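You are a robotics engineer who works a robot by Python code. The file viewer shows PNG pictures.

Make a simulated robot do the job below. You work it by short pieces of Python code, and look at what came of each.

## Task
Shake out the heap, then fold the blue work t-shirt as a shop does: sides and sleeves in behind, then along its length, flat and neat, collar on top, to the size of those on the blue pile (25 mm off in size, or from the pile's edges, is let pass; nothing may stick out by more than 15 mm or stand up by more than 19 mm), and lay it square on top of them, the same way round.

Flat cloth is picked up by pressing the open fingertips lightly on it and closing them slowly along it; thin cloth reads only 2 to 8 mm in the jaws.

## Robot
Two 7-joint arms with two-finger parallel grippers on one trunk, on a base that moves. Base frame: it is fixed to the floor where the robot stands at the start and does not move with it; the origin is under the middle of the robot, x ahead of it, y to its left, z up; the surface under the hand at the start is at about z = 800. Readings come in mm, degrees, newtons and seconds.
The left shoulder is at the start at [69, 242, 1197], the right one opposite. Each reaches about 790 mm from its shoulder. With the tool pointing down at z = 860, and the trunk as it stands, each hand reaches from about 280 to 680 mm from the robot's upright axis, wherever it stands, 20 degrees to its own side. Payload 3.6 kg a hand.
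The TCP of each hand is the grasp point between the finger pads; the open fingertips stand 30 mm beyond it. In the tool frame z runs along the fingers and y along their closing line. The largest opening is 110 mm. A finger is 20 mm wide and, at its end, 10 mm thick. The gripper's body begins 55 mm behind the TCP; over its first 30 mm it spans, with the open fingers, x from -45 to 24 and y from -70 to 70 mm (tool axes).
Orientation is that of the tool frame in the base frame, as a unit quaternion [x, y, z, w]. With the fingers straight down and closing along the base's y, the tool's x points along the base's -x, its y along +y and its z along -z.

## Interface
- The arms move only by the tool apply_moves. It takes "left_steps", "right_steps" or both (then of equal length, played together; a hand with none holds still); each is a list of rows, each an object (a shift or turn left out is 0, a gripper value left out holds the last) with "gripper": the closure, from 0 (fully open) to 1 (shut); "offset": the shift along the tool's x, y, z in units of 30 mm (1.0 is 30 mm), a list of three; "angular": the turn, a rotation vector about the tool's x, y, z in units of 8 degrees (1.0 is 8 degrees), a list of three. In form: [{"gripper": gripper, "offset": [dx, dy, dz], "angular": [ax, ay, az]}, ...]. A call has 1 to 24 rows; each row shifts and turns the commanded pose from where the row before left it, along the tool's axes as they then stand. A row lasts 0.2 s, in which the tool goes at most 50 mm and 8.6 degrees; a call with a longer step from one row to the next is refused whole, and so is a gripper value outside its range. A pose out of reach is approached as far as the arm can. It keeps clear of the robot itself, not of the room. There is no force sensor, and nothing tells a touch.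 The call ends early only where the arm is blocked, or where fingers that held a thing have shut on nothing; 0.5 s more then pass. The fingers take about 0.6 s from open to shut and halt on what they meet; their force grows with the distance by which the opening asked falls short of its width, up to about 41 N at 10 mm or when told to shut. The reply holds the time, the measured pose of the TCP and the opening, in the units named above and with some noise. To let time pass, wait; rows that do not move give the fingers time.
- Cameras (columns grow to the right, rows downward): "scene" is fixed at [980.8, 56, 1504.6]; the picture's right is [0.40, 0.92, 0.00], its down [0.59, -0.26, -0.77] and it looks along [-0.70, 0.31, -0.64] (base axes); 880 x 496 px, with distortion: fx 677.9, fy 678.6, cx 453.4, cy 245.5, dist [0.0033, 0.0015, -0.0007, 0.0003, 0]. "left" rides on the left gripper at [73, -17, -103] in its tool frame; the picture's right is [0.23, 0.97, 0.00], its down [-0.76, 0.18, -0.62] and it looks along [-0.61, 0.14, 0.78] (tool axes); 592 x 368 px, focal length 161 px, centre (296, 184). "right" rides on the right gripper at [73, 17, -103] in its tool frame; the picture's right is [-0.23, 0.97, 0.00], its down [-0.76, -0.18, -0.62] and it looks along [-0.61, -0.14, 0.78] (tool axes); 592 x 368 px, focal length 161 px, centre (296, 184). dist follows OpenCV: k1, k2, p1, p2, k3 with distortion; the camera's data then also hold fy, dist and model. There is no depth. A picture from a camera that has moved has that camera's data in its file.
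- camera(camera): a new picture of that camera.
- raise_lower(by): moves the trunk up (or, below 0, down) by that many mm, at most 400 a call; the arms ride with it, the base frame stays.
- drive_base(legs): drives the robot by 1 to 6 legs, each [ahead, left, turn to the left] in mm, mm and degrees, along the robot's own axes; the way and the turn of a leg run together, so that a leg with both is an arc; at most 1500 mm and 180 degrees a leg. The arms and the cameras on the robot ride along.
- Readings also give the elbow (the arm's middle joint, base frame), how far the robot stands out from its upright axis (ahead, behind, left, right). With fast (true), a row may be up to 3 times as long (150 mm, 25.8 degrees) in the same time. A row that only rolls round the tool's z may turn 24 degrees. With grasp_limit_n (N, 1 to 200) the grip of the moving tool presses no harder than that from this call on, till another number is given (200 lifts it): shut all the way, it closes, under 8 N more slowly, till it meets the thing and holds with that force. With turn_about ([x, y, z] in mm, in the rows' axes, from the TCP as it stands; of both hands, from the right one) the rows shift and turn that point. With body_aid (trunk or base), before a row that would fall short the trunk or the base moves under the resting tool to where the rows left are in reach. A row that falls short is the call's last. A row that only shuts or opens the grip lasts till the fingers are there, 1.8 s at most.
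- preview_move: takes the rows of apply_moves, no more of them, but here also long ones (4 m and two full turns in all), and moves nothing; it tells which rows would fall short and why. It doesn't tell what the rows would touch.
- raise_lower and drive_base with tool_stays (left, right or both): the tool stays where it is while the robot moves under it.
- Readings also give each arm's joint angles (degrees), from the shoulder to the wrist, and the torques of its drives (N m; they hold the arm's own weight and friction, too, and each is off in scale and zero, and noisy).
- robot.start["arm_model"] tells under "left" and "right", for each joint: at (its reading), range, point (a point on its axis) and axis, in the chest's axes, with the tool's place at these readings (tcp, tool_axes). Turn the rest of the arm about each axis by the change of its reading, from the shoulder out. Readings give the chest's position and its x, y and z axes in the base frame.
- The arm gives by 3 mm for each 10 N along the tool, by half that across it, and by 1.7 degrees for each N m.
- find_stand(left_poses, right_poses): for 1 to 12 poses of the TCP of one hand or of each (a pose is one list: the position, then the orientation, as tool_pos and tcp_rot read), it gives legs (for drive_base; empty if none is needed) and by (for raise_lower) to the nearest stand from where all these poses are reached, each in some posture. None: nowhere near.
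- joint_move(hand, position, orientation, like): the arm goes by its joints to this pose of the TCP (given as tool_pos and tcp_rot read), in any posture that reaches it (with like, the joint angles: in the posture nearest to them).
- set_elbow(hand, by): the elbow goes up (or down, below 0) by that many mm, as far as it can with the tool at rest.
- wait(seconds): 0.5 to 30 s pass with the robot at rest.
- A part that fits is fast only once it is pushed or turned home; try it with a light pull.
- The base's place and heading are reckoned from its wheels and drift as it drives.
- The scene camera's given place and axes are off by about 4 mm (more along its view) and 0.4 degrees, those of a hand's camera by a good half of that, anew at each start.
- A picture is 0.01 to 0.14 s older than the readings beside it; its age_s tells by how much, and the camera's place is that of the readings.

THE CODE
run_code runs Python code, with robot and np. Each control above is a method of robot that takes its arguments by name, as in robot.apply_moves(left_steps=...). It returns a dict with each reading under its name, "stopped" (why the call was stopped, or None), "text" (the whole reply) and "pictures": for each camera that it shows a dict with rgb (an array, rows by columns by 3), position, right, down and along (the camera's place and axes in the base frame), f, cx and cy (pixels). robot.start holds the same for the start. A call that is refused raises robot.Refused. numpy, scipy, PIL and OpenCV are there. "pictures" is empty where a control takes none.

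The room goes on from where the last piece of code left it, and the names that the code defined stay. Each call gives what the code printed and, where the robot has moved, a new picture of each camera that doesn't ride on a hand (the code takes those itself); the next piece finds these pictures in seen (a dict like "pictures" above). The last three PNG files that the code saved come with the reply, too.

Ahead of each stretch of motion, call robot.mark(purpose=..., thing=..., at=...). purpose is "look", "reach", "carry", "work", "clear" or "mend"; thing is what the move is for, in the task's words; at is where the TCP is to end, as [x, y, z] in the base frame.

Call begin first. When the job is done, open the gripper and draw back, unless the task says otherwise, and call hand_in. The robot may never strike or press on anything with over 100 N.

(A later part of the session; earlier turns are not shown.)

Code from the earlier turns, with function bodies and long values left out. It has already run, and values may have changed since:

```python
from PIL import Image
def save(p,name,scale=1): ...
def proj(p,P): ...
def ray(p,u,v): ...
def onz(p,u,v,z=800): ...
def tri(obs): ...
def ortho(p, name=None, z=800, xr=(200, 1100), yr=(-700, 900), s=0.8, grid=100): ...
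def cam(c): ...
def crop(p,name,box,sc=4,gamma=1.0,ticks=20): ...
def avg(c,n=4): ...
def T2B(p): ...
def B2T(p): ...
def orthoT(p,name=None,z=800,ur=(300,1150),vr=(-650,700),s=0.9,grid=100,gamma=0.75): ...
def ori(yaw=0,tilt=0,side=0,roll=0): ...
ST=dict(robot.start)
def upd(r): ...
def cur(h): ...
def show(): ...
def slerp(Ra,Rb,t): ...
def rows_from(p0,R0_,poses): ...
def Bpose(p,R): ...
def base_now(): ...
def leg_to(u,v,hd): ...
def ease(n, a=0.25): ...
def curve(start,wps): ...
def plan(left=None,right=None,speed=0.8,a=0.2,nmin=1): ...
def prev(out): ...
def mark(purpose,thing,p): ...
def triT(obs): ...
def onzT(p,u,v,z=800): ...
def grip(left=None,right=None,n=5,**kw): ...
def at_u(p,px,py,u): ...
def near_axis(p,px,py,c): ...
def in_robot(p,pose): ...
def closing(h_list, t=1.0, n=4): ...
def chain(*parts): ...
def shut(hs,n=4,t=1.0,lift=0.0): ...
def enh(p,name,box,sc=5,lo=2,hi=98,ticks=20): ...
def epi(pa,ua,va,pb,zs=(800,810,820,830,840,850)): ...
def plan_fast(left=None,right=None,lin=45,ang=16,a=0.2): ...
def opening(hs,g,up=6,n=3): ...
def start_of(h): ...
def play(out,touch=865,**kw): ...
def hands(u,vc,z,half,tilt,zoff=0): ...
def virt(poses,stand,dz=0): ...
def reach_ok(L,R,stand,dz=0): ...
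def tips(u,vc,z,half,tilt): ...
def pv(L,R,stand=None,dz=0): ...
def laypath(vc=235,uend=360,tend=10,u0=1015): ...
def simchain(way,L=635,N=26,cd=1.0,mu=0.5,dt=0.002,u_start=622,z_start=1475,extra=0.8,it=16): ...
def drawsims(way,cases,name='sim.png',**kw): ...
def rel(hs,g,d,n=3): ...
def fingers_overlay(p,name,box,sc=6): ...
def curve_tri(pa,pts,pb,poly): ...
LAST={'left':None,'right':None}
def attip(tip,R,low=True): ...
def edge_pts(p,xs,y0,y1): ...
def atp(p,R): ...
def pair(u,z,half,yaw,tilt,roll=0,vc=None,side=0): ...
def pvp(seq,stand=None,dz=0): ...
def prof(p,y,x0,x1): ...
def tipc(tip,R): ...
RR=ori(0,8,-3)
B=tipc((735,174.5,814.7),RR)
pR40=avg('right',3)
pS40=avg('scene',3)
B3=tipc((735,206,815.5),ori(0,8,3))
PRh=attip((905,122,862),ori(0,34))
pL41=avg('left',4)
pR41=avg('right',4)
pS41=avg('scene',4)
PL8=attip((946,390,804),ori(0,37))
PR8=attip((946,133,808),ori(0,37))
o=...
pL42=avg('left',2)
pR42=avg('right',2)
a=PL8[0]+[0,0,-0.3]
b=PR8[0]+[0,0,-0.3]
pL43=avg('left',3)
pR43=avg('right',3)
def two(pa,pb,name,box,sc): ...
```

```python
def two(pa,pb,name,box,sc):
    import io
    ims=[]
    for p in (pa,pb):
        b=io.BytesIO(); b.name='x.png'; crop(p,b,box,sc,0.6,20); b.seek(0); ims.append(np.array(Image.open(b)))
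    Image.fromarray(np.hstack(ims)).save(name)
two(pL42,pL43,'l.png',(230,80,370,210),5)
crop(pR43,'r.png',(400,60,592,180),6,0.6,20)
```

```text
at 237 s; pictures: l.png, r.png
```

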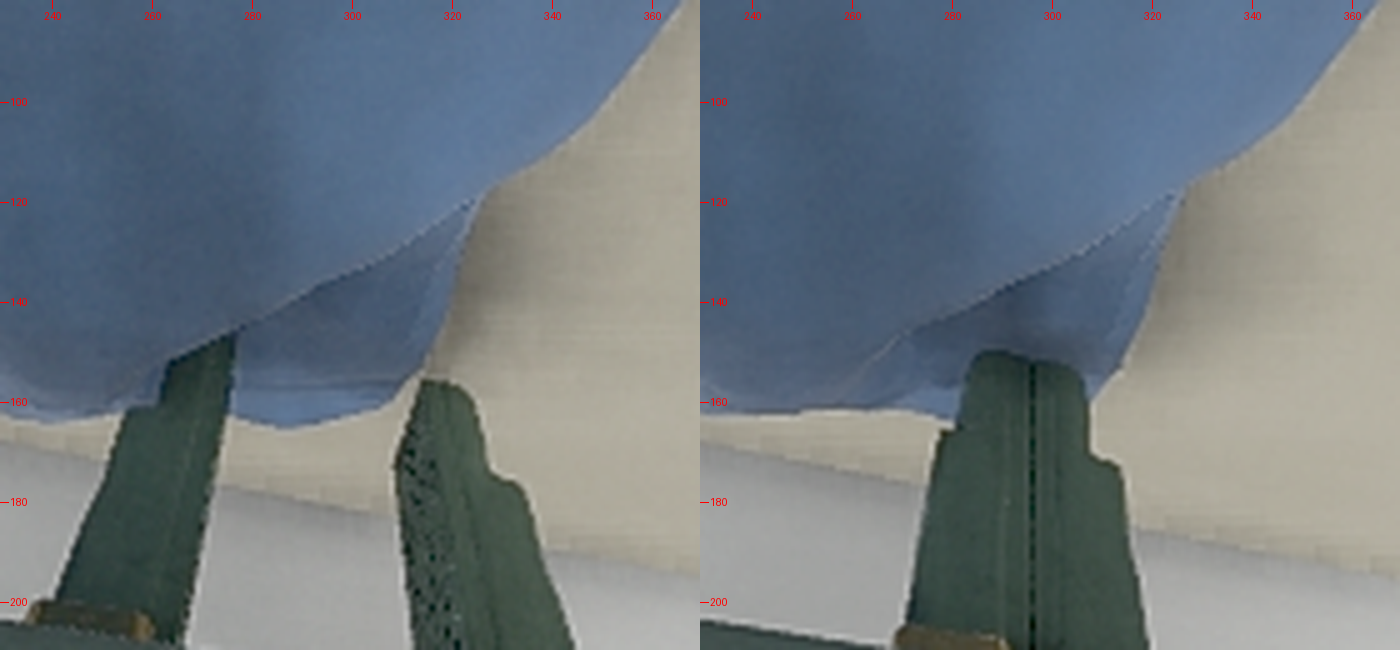

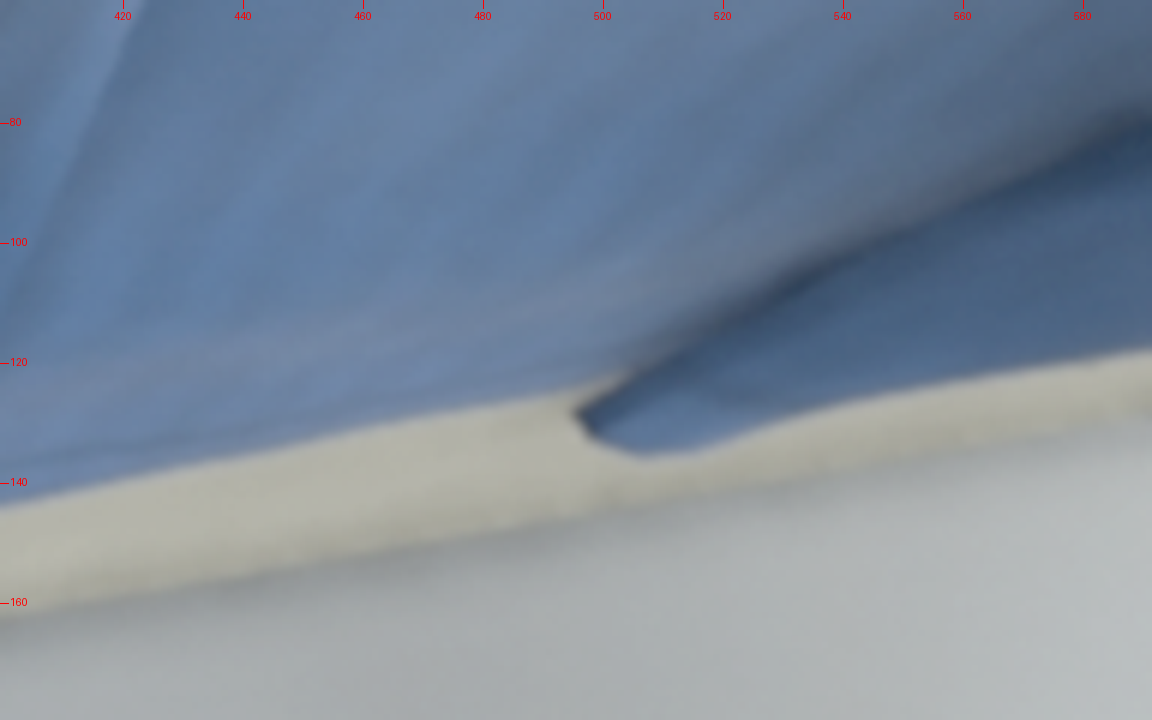

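```python
crop(pL41,'l.png',(220,60,350,160),9,0.6,10); crop(pL42,'r.png',(200,90,370,190),7.5,0.6,10)
ea=edge_pts(pL41,range(140,230,6),95,140); eb=edge_pts(pL42,range(60,180,6),110,160)
for z in (792,796,800,804,808):
    A=np.array([onzT(pL41,x,y,z) for x,y in ea]); B=np.array([onzT(pL42,x,y,z) for x,y in eb])
    A=A[np.argsort(A[:,1])]; m=(B[:,1]>A[0,1])&(B[:,1]<A[-1,1])
    print(z,np.median(np.interp(B[m,1],A[:,1],A[:,0])-B[m,0]).round(1),np.median(B[m,0]).round(1),m.sum())
```

```text
792 -9.1 1003.7 13
796 -5.8 994.0 14
800 -2.2 984.2 14
804 1.4 974.4 15
808 4.9 964.7 17
at 237 s; pictures: l.png, r.png
```

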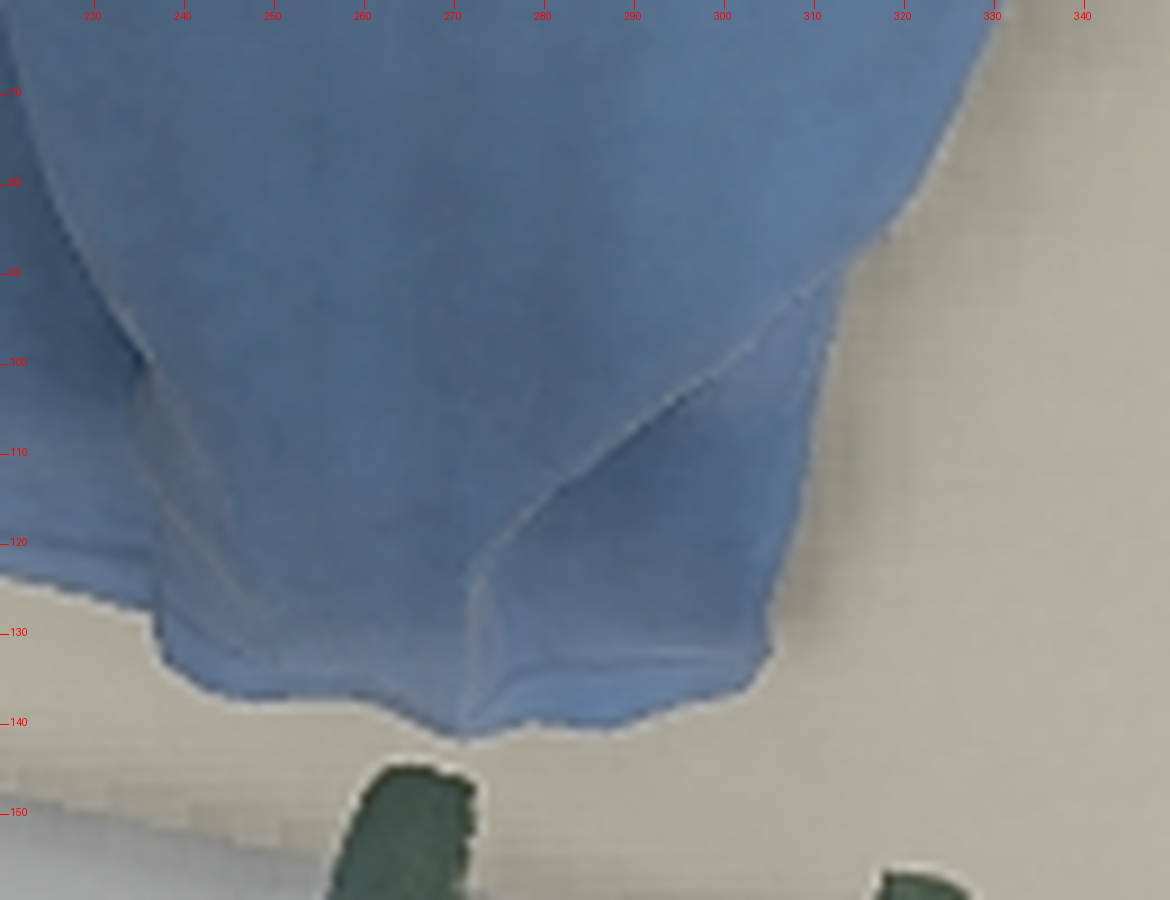

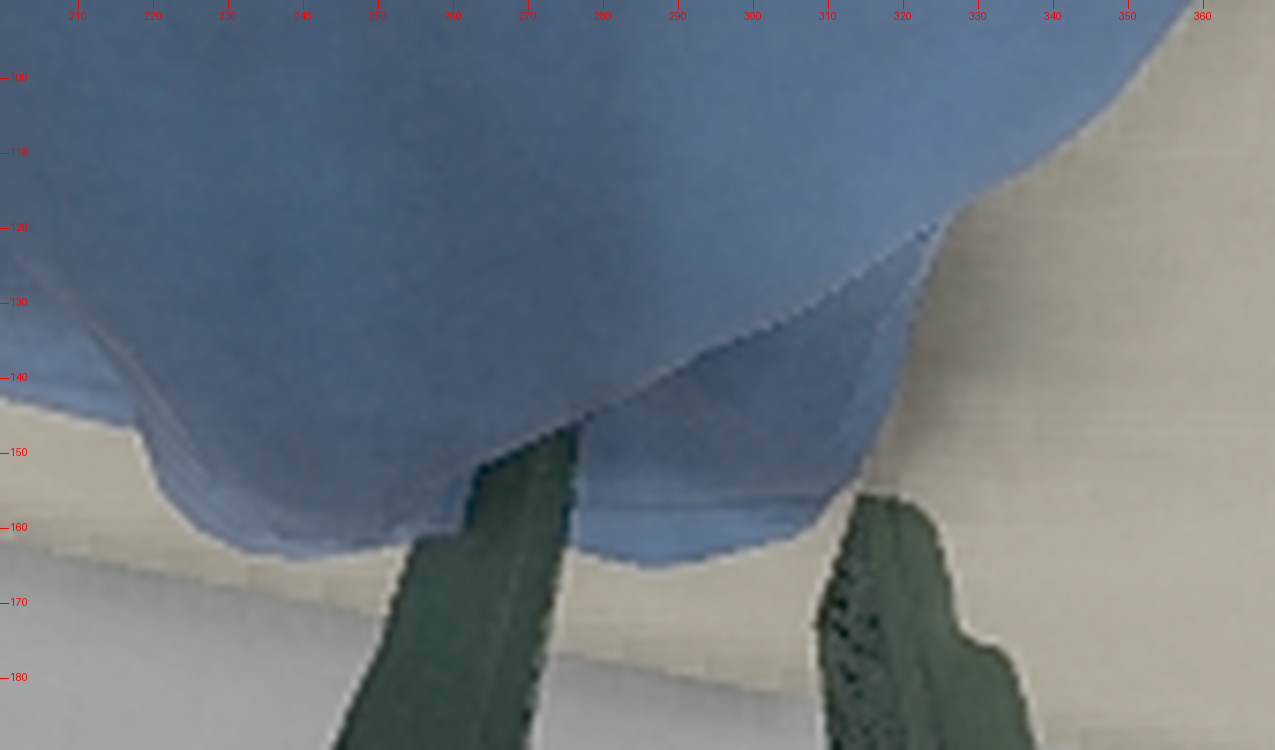

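```python
print(triT([(pL41,302.5,136.5),(pL42,307,160.5)]),triT([(pL41,287,140.5),(pL42,287,165.5)]),triT([(pL41,305.3,132),(pL42,313.5,154)]))
print('junction',triT([(pL41,314,88),(pL42,327,118)]))
print('rim',curve_tri(pL42,[(315,150),(319,140),(323,128)],pL41,[(305,129),(308.5,118),(310,105),(313,92)]))
p,R=cur('left')
for q in ([10,16.5,30],[-10,16.5,30],[10,-16.5,30],[10,26.5,30]):
    print(q,proj(pL42,T2B(p+R@np.array(q))).round(1),(p+R@np.array(q)).round(1))
```

```text
(array([961.9, 404.6, 803.2]), array([0.3, 0.3])) (array([967.9, 384.6, 811. ]), array([0., 0.])) (array([958.6, 408.5, 796.6]), array([1.1, 1.1]))
junction (array([871.7, 394.8, 818.3]), array([1.5, 1.5]))
rim [([758.0, 361.0, 898.0], nan), ([914.0, 402.0, 806.0], 0.1), ([896.0, 399.0, 808.0], 0.1)]
[10, 16.5, 30] [315.8 152.5] [938.4 406.7 804.2]
[-10, 16.5, 30] [309.7 170.1] [954.3 406.7 816.3]
[10, -16.5, 30] [280.4 144.8] [938.4 373.7 804.2]
[10, 26.5, 30] [326.1 154.7] [938.3 416.7 804.2]
at 237 s; pictures: none, as the robot has not moved
```

```python
c=attip((948,391,799),ori(0,37))
up=PL8[0]+[0,0.5,3]
mark('mend','left hem corner of the t-shirt',c[0])
play({'left':[(up,c[1],0.70),(up+[0.5,0.3,-0.5],c[1],0.70),(c[0]+[0,0,2],c[1],0.70),(c[0],c[1],0.70),(c[0]+[0,0,-0.2],c[1],0.8),(c[0]+[0,0,-0.2],c[1],1.0)]})
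pL44=avg('left',3); show()
crop(pL44,'l.png',(200,60,400,220),6,0.6,20)
```

```text
left [929.9 391.1 830. ] z [ 0.6 -0.  -0.8] y [-0.  1. -0.] gap 2.4 q [ 78.   8. -74.  42.  58. -61.  58.] elb [ 561.  519. 1034.]
right [927.2 133.6 838. ] z [ 0.6 -0.  -0.8] y [0. 1. 0.] gap 2.1 q [ 79.   9. -74.  45.  59. -63.  61.] elb [ 562.   -3. 1037.]
base [182.2 263.8] -0.1 chest [ 249.  261. 1149.] trunk [-262.0, 501.0] t 243.9 stopped None
at 244 s; pictures: scene, l.png
```

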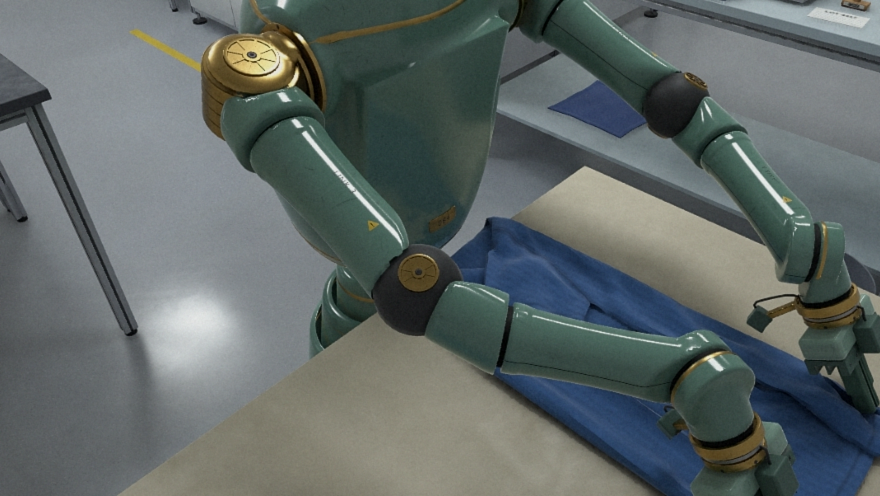

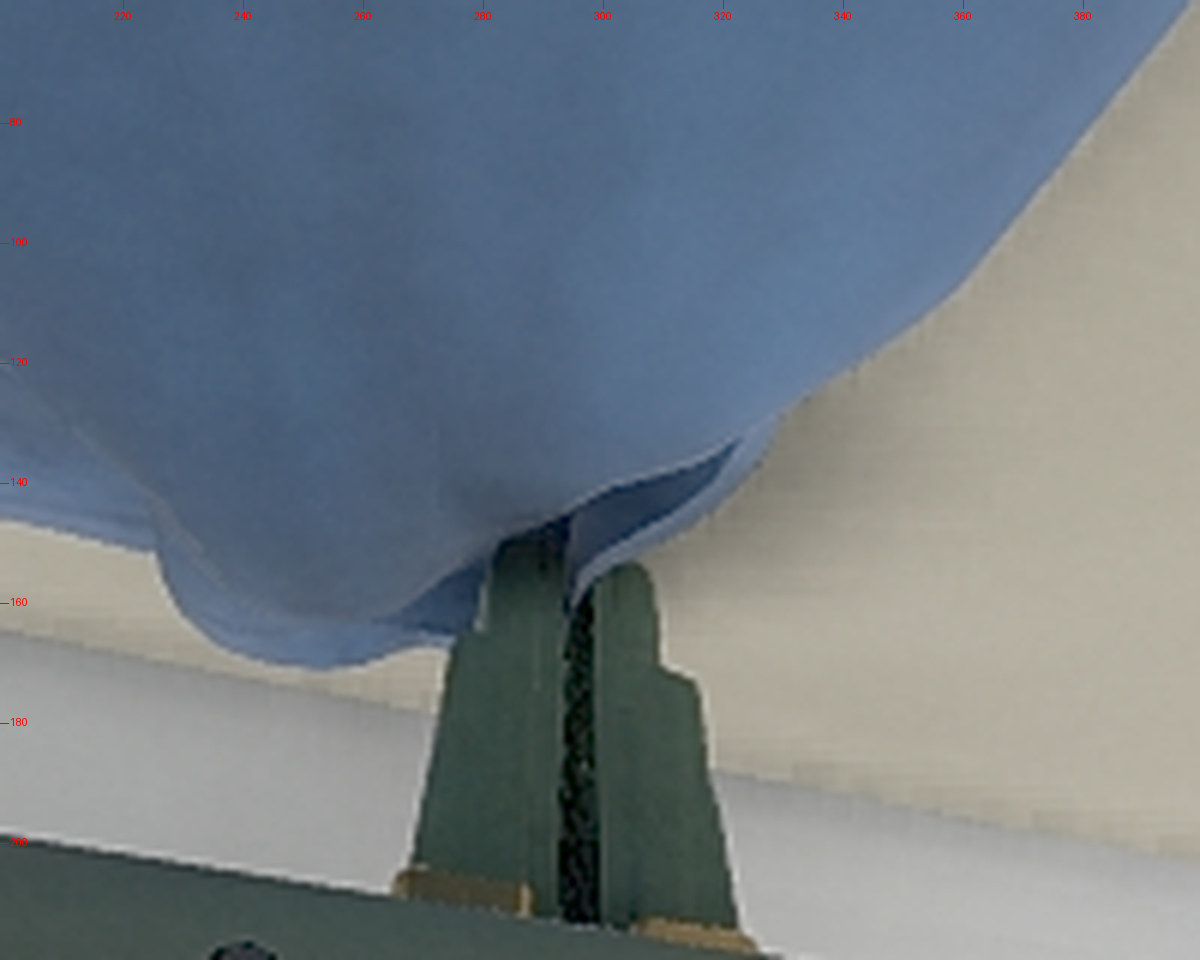

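```python
s1=[(915,832,130,7,41,0,262),(872,880,132,22,48,0,261),(812,942,132,44,55,0,260),(735,1020,132,64,60,0,259),(655,1100,132,80,62,0,258)]
P=[pair(*s) for s in s1]
o=plan(left=[p[0] for p in P],right=[p[1] for p in P],speed=0.75)
print(len(o['left']),prev(o))
mark('work','hem of the t-shirt',P[-1][0][0])
play(o)
pL45=avg('left',3); pR45=avg('right',3); pS45=avg('scene',3); show()
crop(pL45,'l.png',(0,0,592,300),2.4,0.7,40); crop(pR45,'r.png',(0,0,592,300),2.4,0.7,40)
crop(pS45,'s.png',(340,40,840,496),2.6,0.7,20)
```

```text
14 every row is in reach
left [ 651.   408.5 1114.9] z [ 0.16 -0.87 -0.47] y [0.98 0.18 0.  ] gap 2.4 q [ 87.  64. -62. 117. 140. -61. -18.] elb [ 427.  772. 1121.]
right [ 650.8  106.9 1117.6] z [ 0.16  0.87 -0.47] y [-0.98  0.18  0.  ] gap 2.1 q [ 87.  65. -62. 117. 141. -62. -19.] elb [ 422. -254. 1123.]
base [182.2 263.8] -0.1 chest [ 250.  261. 1149.] trunk [-262.0, 501.0] t 247.3 stopped None
at 248 s; pictures: scene, l.png, r.png, s.png
```

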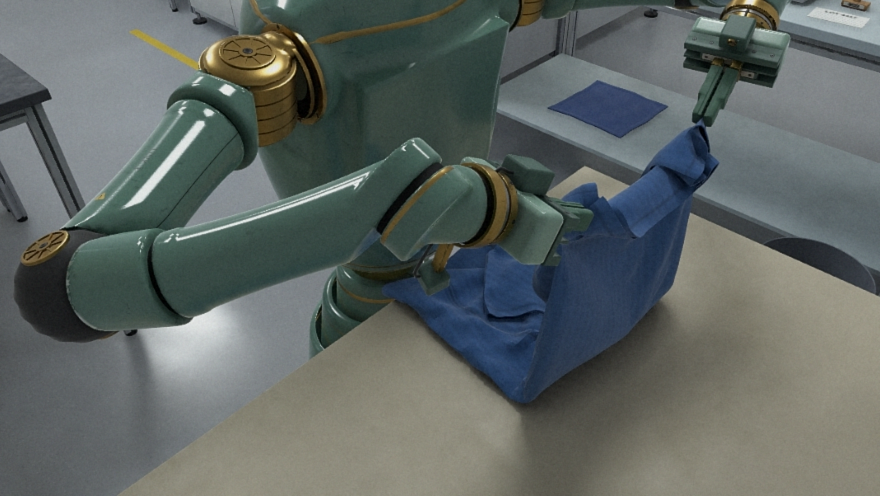

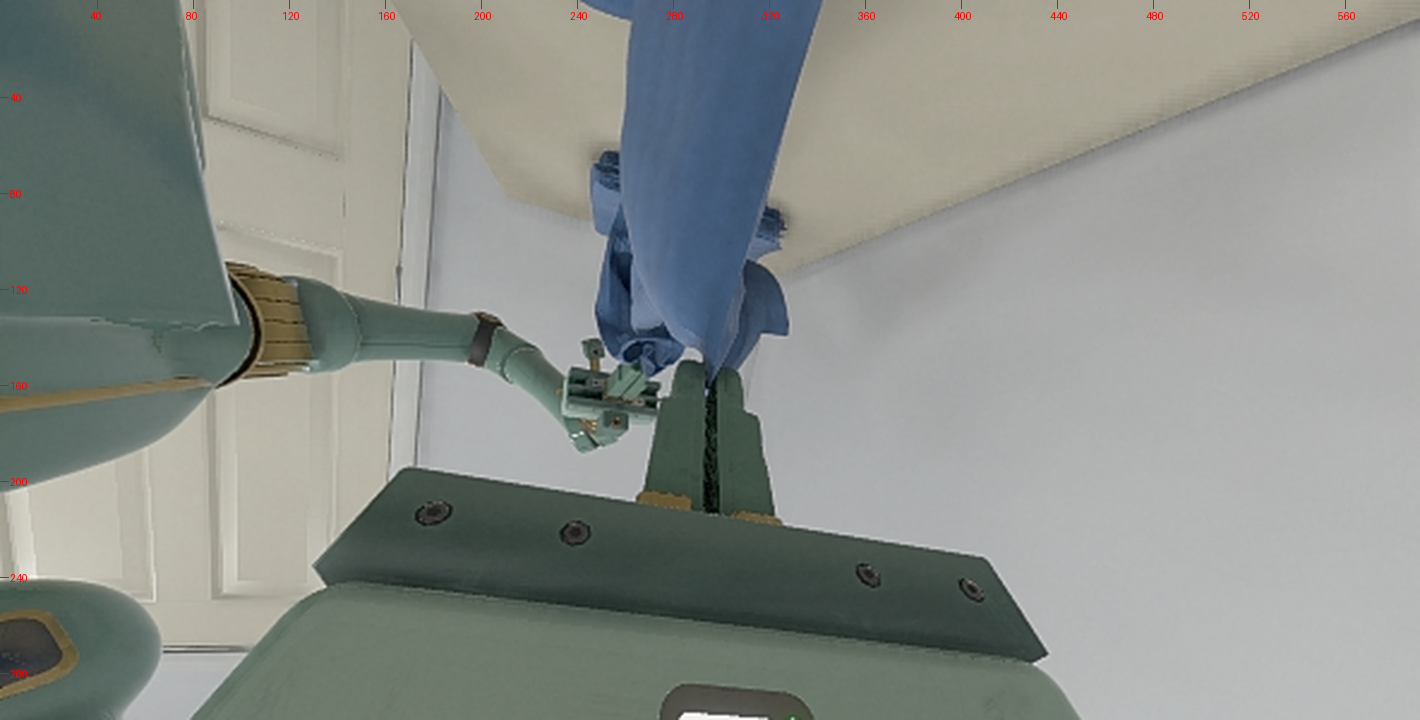

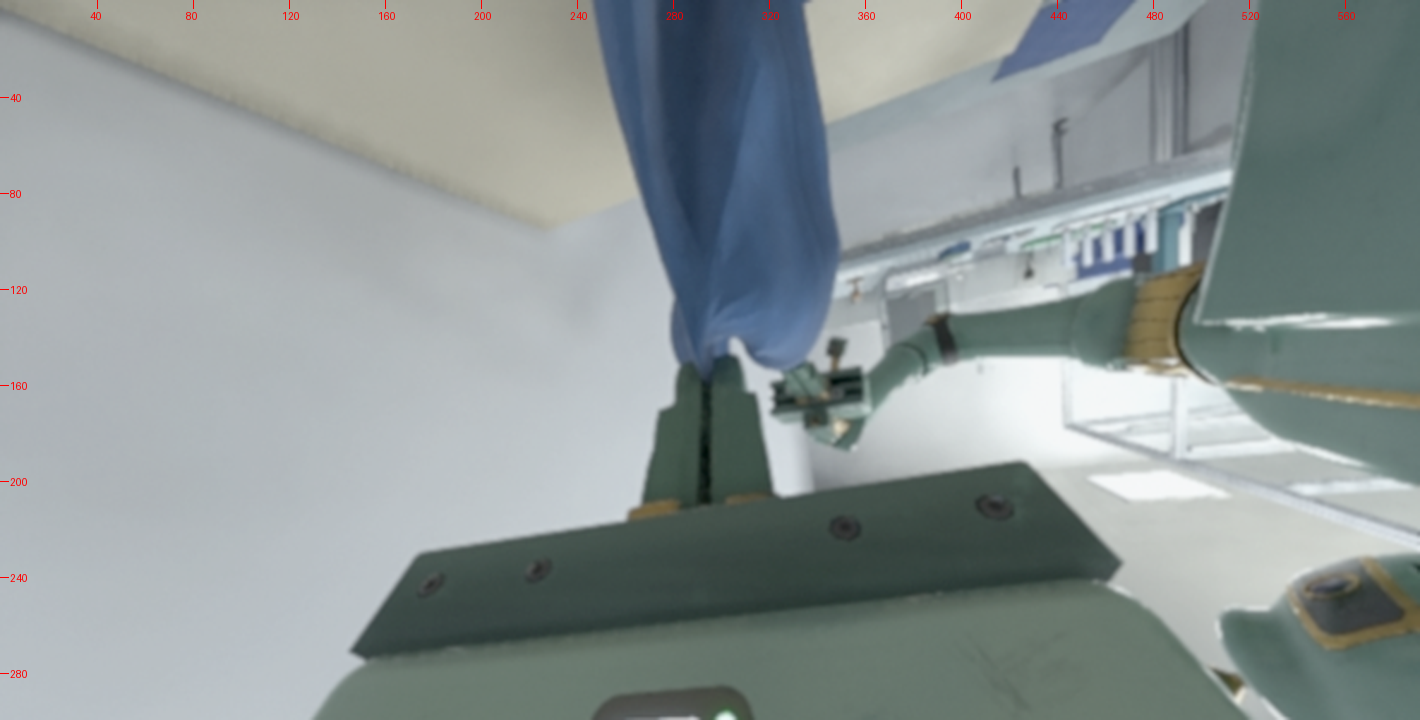

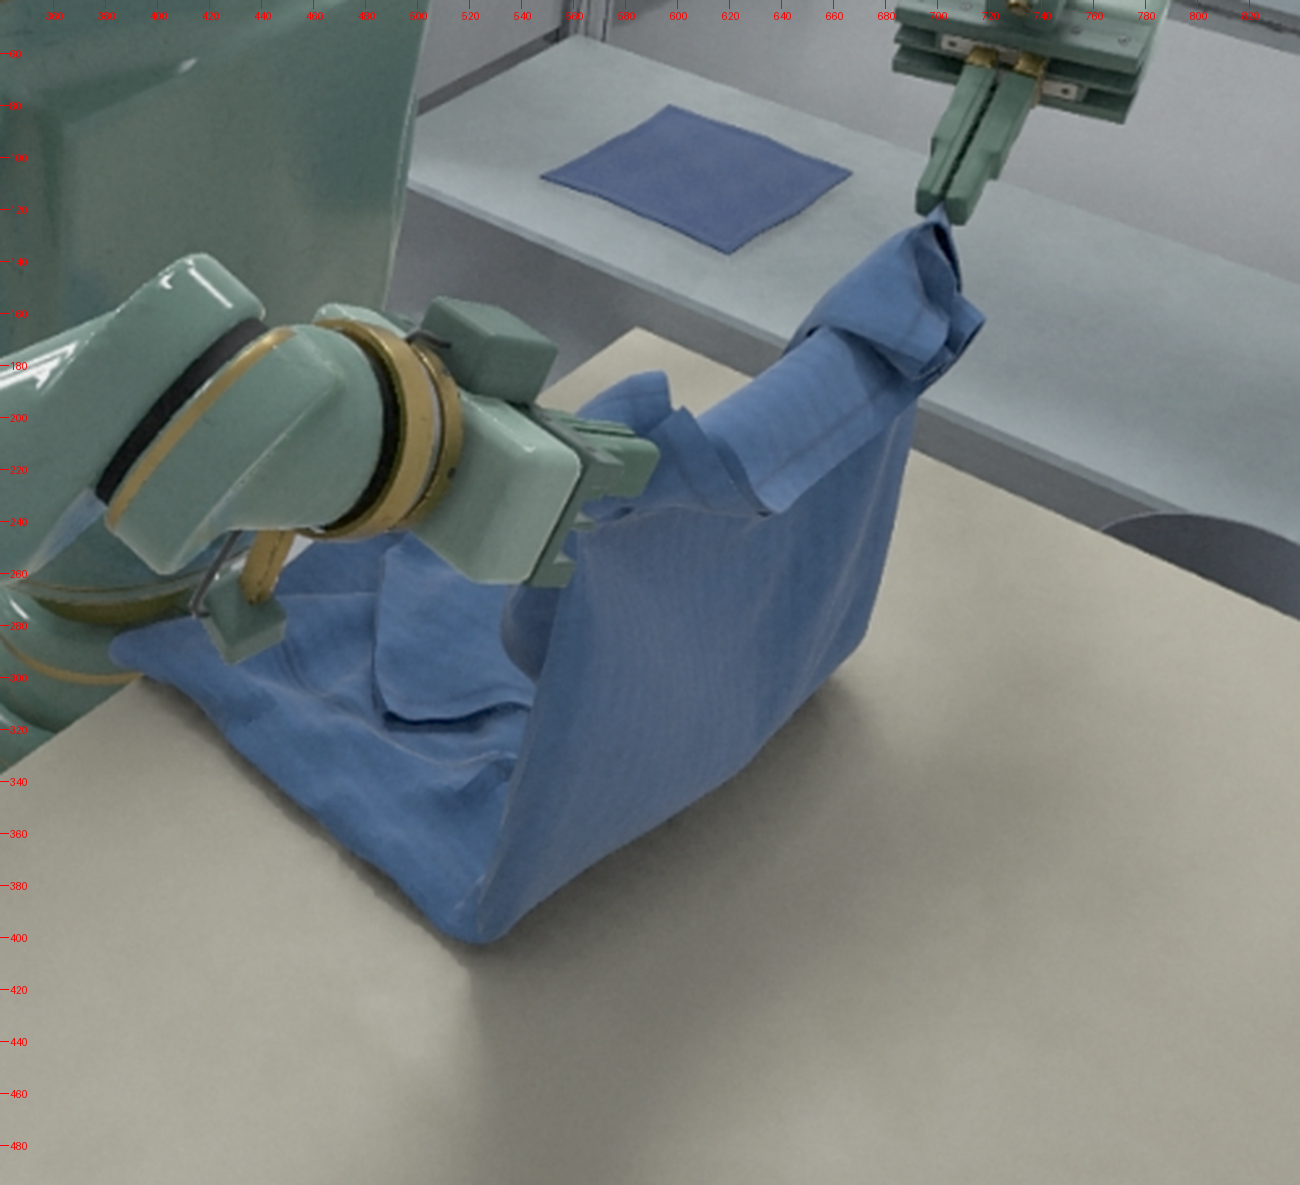

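```python
print('crease',[at_u(pS45,x,y,650) for x,y in((610,200),(635,183),(655,166),(700,122))])
print('hem edge',[at_u(pS45,x,y,680) for x,y in((637,237),(660,214),(685,190))])
print('base',[onzT(pS45,x,y,812) for x,y in((525,402),(570,372),(625,336),(670,290))])
print('base u',[onzT(pS45,x,y,830) for x,y in((533,396),(672,283))])
orthoT(pS45,'s.png',z=808,ur=(300,760),vr=(60,460),s=2.6,grid=50)
second=[(590,1048,135,85,60,10),(520,982,135,90,55,25),(450,912,135,90,50,45),(405,866,135,90,45,60),(376,838,135,90,45,70)]
for st,dz in (((-20,258,0),50),((-60,258,0),50),((-90,258,0),50)):
    print(st,dz,pvp([s1[-1]]+second,st,dz)[:300])
    H=[hands(315,256,870,110,45),hands(352,256,822,110,45),hands(420,256,900,110,40),hands(520,256,1050,110,35),hands(560,256,1200,110,35)]
    print('   H3',pv([h[0] for h in H],[h[1] for h in H],st,dz)[:500])
```

```text
crease [array([ 650.,  200., 1083.]), array([ 650.,  251., 1079.]), array([ 650.,  292., 1081.]), array([ 650.,  390., 1096.])]
hem edge [array([ 680.,  219., 1038.]), array([ 680.,  265., 1044.]), array([ 680.,  320., 1048.])]
base [array([632.4, 108.4, 812. ]), array([645.4, 185.8, 812. ]), array([663.6, 288.8, 812. ]), array([662.8, 412.5, 812. ])]
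base u [array([641.5, 110.6, 830. ]), array([664.3, 408.3, 830. ])]
(-20, 258, 0) 50 every row is in reach
   H3 left hand would fall short: row 1, 2, 3 (row 1: joint 4 at its end (1 is at the shoulder); short by 175.0 mm and 39.0 degrees; another posture of the arm reaches the last pose; with body_aid the robot looks for a place from which the rows are in reach) | right hand would fall short: row 1, 2, 3 (row 1: joint 4 at its end (1 is at the shoulder); short by 179.0 mm and 39.0 degrees; another posture of the arm reaches the last pose; with body_aid the robot looks for a place from which the rows are i
(-60, 258, 0) 50 every row is in reach
   H3 left hand would fall short: row 1 (row 1: joint 4 at its end (1 is at the shoulder); short by 124.0 mm and 29.0 degrees; another posture of the arm reaches the last pose; with body_aid the robot looks for a place from which the rows are in reach) | right hand would fall short: row 1 (row 1: joint 4 at its end (1 is at the shoulder); short by 128.0 mm and 29.0 degrees; another posture of the arm reaches the last pose; with body_aid the robot looks for a place from which the rows are in reach)
(-90, 258, 0) 50 left hand would fall short: row 1, 2 (row 1: the arm is stretched; short by 28.0 mm and 0.0 degrees; another posture of the arm reaches the last pose; with body_aid the robot looks for a place from which the rows are in reach) | right hand would fall short: row 1 (row 1: the arm is stretched; short 
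   H3 every row is in reach
at 248 s; pictures: scene, s.png
```

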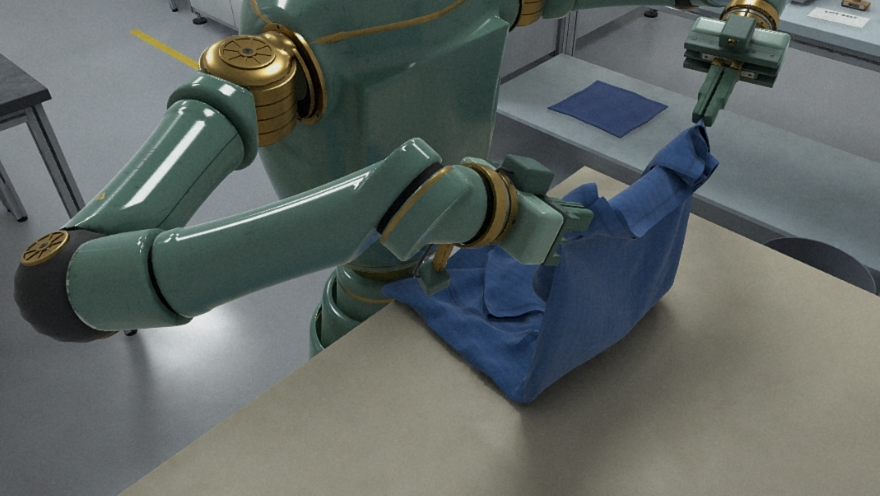

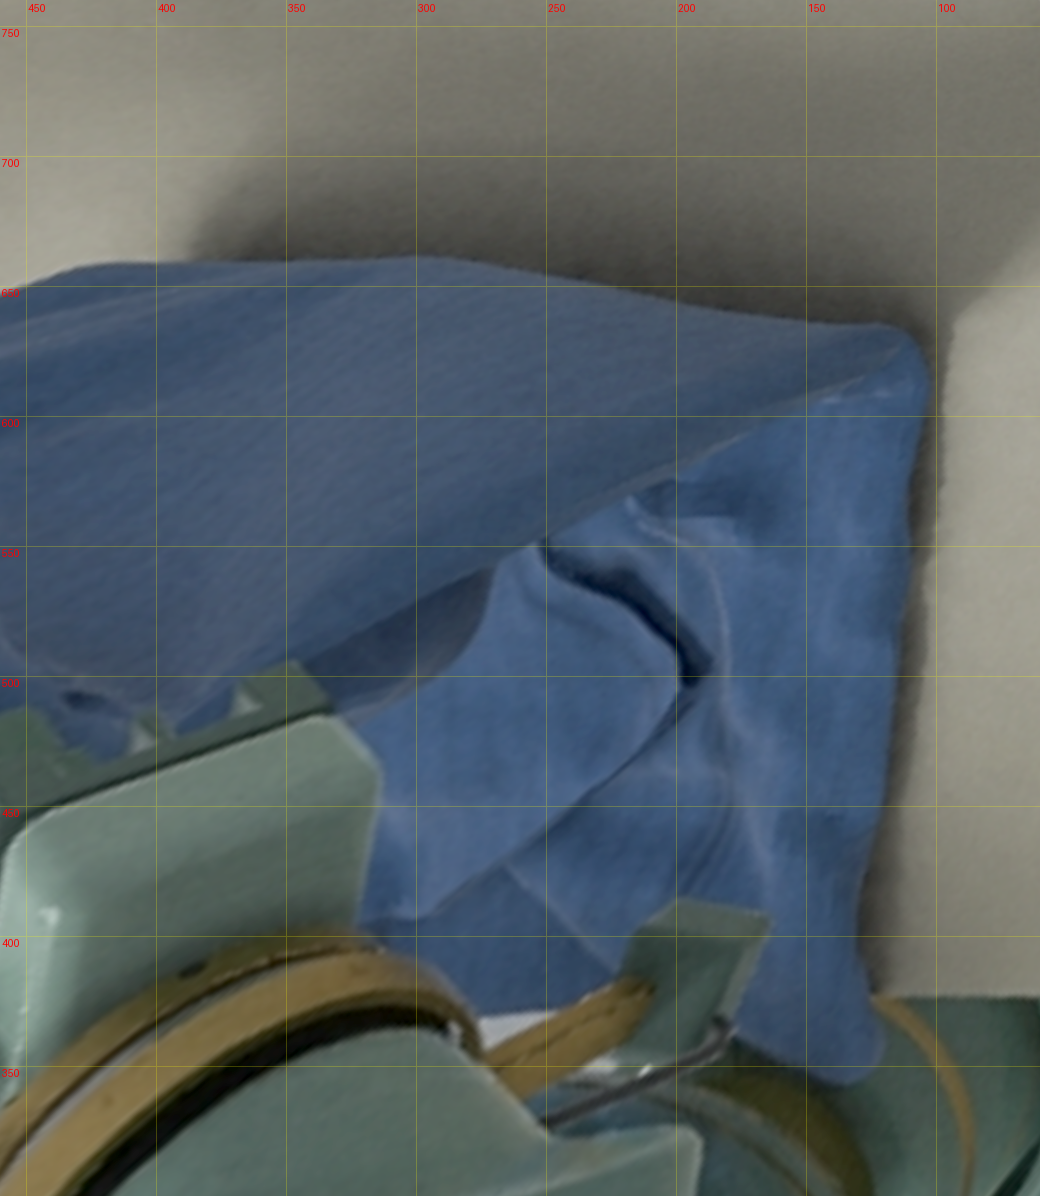

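```python
def pr2(uL,zL,uR,zR,half,yaw,tilt,roll=0,vc=257):
    return atp((uL,vc+half,zL),ori(-yaw,tilt,0,-roll)),atp((uR,vc-half,zR),ori(yaw,tilt,0,roll))
S2=[pr2(622,1084,630,1074,134,84,61),pr2(575,1042,583,1034,134.5,88,58),pr2(520,988,530,982,134.5,90,55)]
o=plan(left=[p[0] for p in S2],right=[p[1] for p in S2],speed=0.7)
print(len(o['left']),prev(o))
rest=[S2[-1],pr2(450,918,462,914,134.5,90,50),pr2(405,870,419,870,134.5,90,45),pr2(372,836,387,838,134,90,40)]
H=[hands(325,256,865,110,48),hands(352,256,822,110,45),hands(420,256,900,110,40)]
for st,dz in (((-90,258,0),0),((-110,258,0),0),((-130,258,0),0)):
    print(st,dz,pv([h[0] for h in rest+H],[h[1] for h in rest+H],st,dz)[:400])
```

```text
5 every row is in reach
(-90, 258, 0) 0 every row is in reach
(-110, 258, 0) 0 every row is in reach
(-130, 258, 0) 0 every row is in reach
at 248 s; pictures: scene
```

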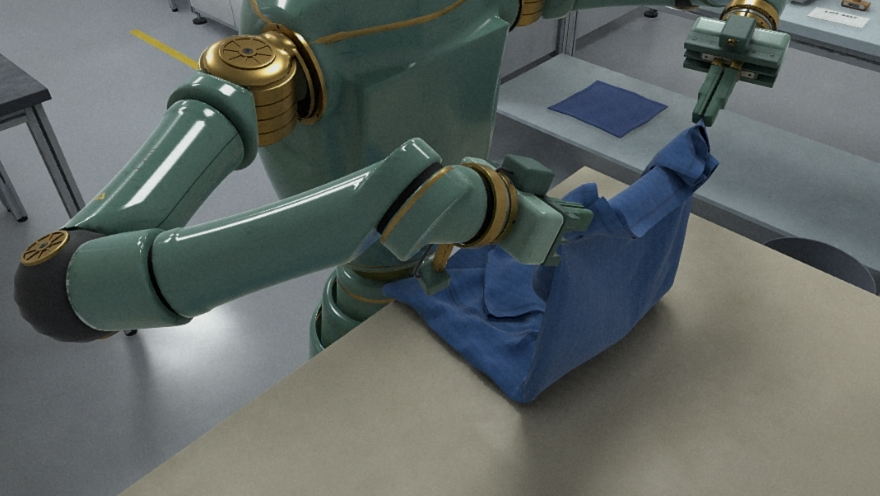

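```python
print('leg',onzT(pS45,132,334,0),onzT(pS45,22,221,0),'table corner',onzT(pS45,50,93,750),'tape',onzT(pS45,135,32,0),'cart',onzT(pS45,200,22,0))
print([ (k,v) for k,v in ST.items() if 'stands' in k or 'out' in k])
mark('work','hem of the t-shirt',S2[-1][0][0])
play(o)
pL46=avg('left',3); pR46=avg('right',3); pS46=avg('scene',3); show()
print([ (k,v) for k,v in ST.items() if 'stands' in k or 'out' in k])
crop(pL46,'l.png',(0,0,592,300),2.4,0.7,40); crop(pR46,'r.png',(0,0,592,300),2.4,0.7,40)
crop(pS46,'s.png',(340,100,760,440),3.2,0.7,20)
```

```text
leg [-721.7   19.8    0. ] [-1529.9    14.      0. ] table corner [-767.9   81.   750. ] tape [-2832.5  1113.      0. ] cart [-2697.6  1433.6     0. ]
[('stands out', [520.0, 330.0, 580.0, 590.0]), ("left joints allow a turn about the tool's z of", [220.0, -220.0]), ("right joints allow a turn about the tool's z of", [210.0, -220.0])]
left [ 519.2  409.2 1006.2] z [ 0.   -0.82 -0.57] y [ 1.  0. -0.] gap 2.4 q [ 70.  78. -65. 140. 131. -53. -29.] elb [ 353.  802. 1111.]
right [ 529.8  103.6 1000. ] z [-0.    0.82 -0.57] y [-1.   -0.01 -0.  ] gap 2.1 q [ 70.  78. -65. 137. 133. -55. -33.] elb [ 353. -280. 1110.]
base [182.2 263.8] -0.1 chest [ 250.  261. 1149.] trunk [-262.0, 501.0] t 249.8 stopped None
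[('stands out', [410.0, 330.0, 610.0, 610.0]), ("left joints allow a turn about the tool's z of", [210.0, -210.0]), ("right joints allow a turn about the tool's z of", [210.0, -210.0])]
at 251 s; pictures: scene, l.png, r.png, s.png
```

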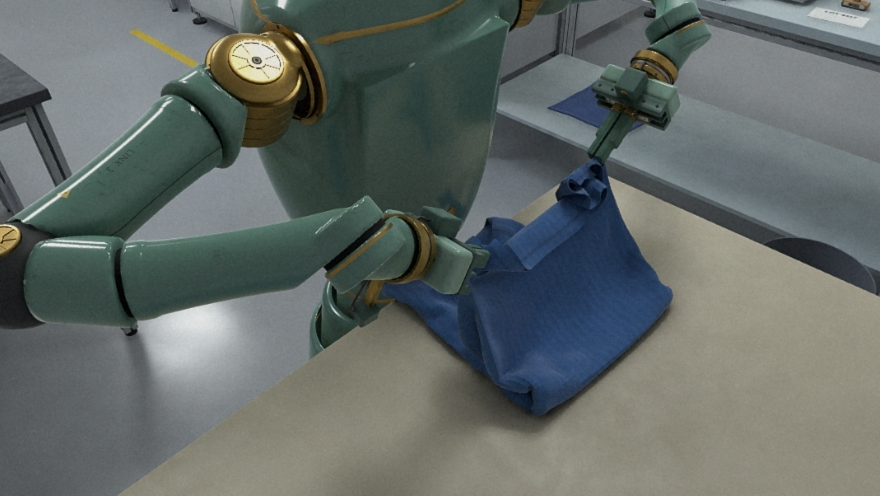

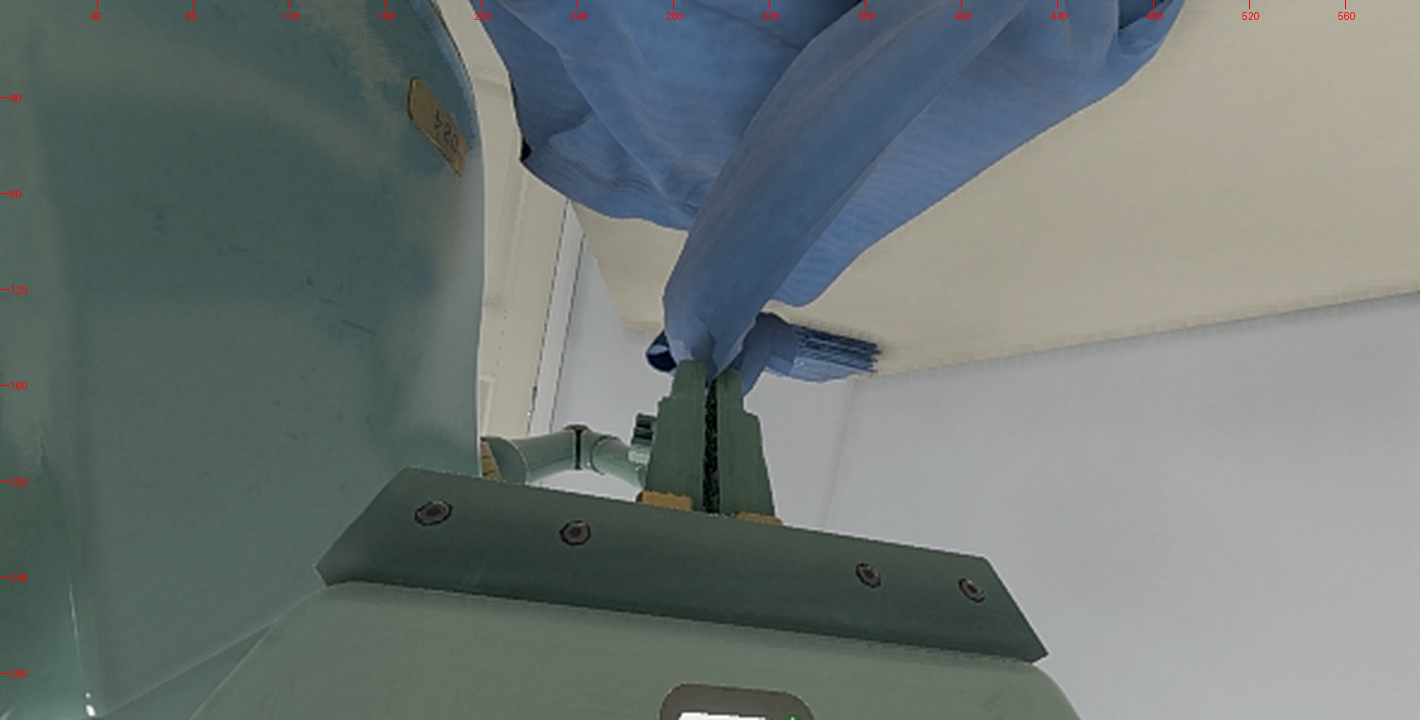

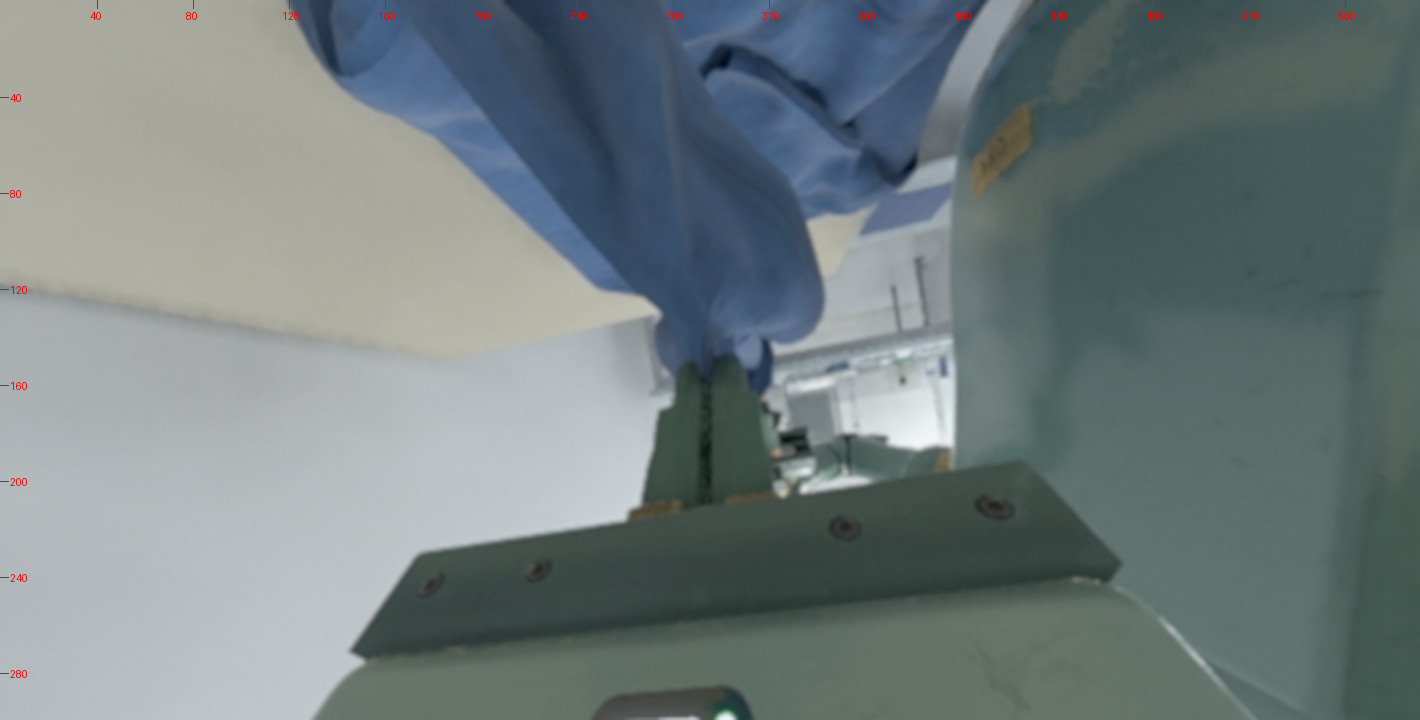

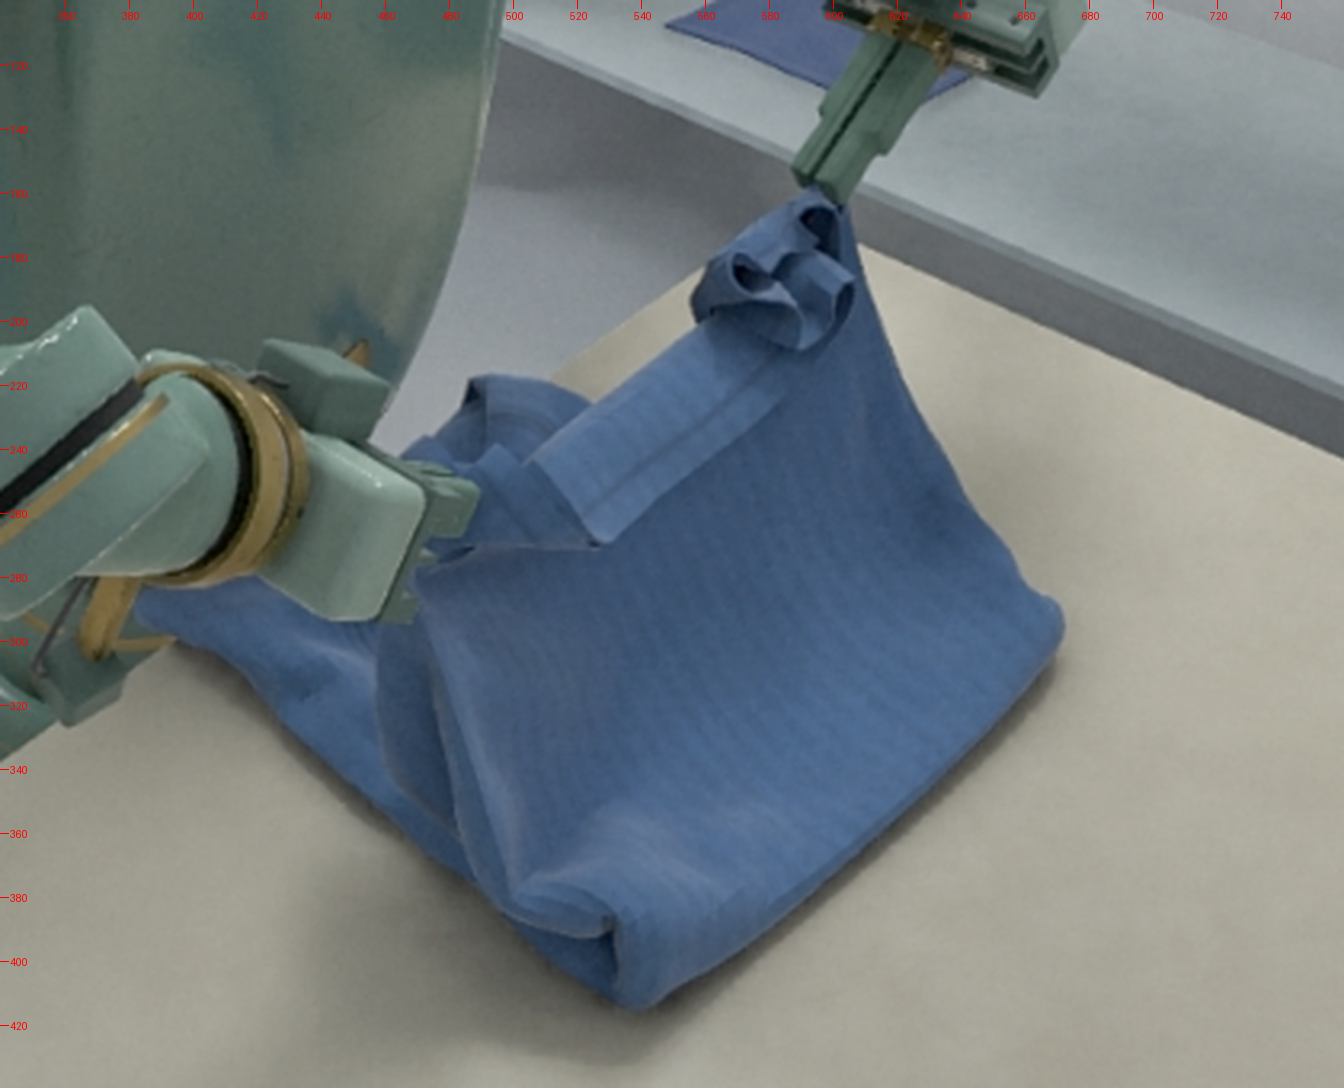

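```python
print('fold',[onzT(pS46,x,y,808) for x,y in((538,414),(600,372),(668,305))])
mark('work','hem of the t-shirt',S2[-1][0][0])
r=upd(robot.drive_base(legs=[leg_to(-112,258,0)],tool_stays='both')); LAST['left']=LAST['right']=None
show()
pS47=avg('scene',3); pL47=avg('left',3); pR47=avg('right',3)
crop(pS47,'s.png',(340,100,760,440),3.2,0.7,20)
orthoT(pS47,'l.png',z=815,ur=(300,760),vr=(60,460),s=2.4,grid=50)
```

```text
fold [array([653.6, 107.7, 808. ]), array([672.5, 215.6, 808. ]), array([675. , 386.8, 808. ])]
left [ 520.1  412.6 1005.6] z [-0.   -0.82 -0.58] y [ 1.  0. -0.] gap 2.4 q [ 86.  34. -66.  60. 150. -91. -44.] elb [ 243.  650. 1089.]
right [ 530.5  106.8 1000.3] z [-0.    0.82 -0.57] y [-1. -0. -0.] gap 2.1 q [ 87.  31. -66.  55. 150. -92. -46.] elb [ 251. -123. 1089.]
base [-111.2  258.1] 0.2 chest [ -44.  257. 1148.] trunk [-261.0, 502.0] t 256.8 stopped None
at 257 s; pictures: scene, s.png, l.png
```

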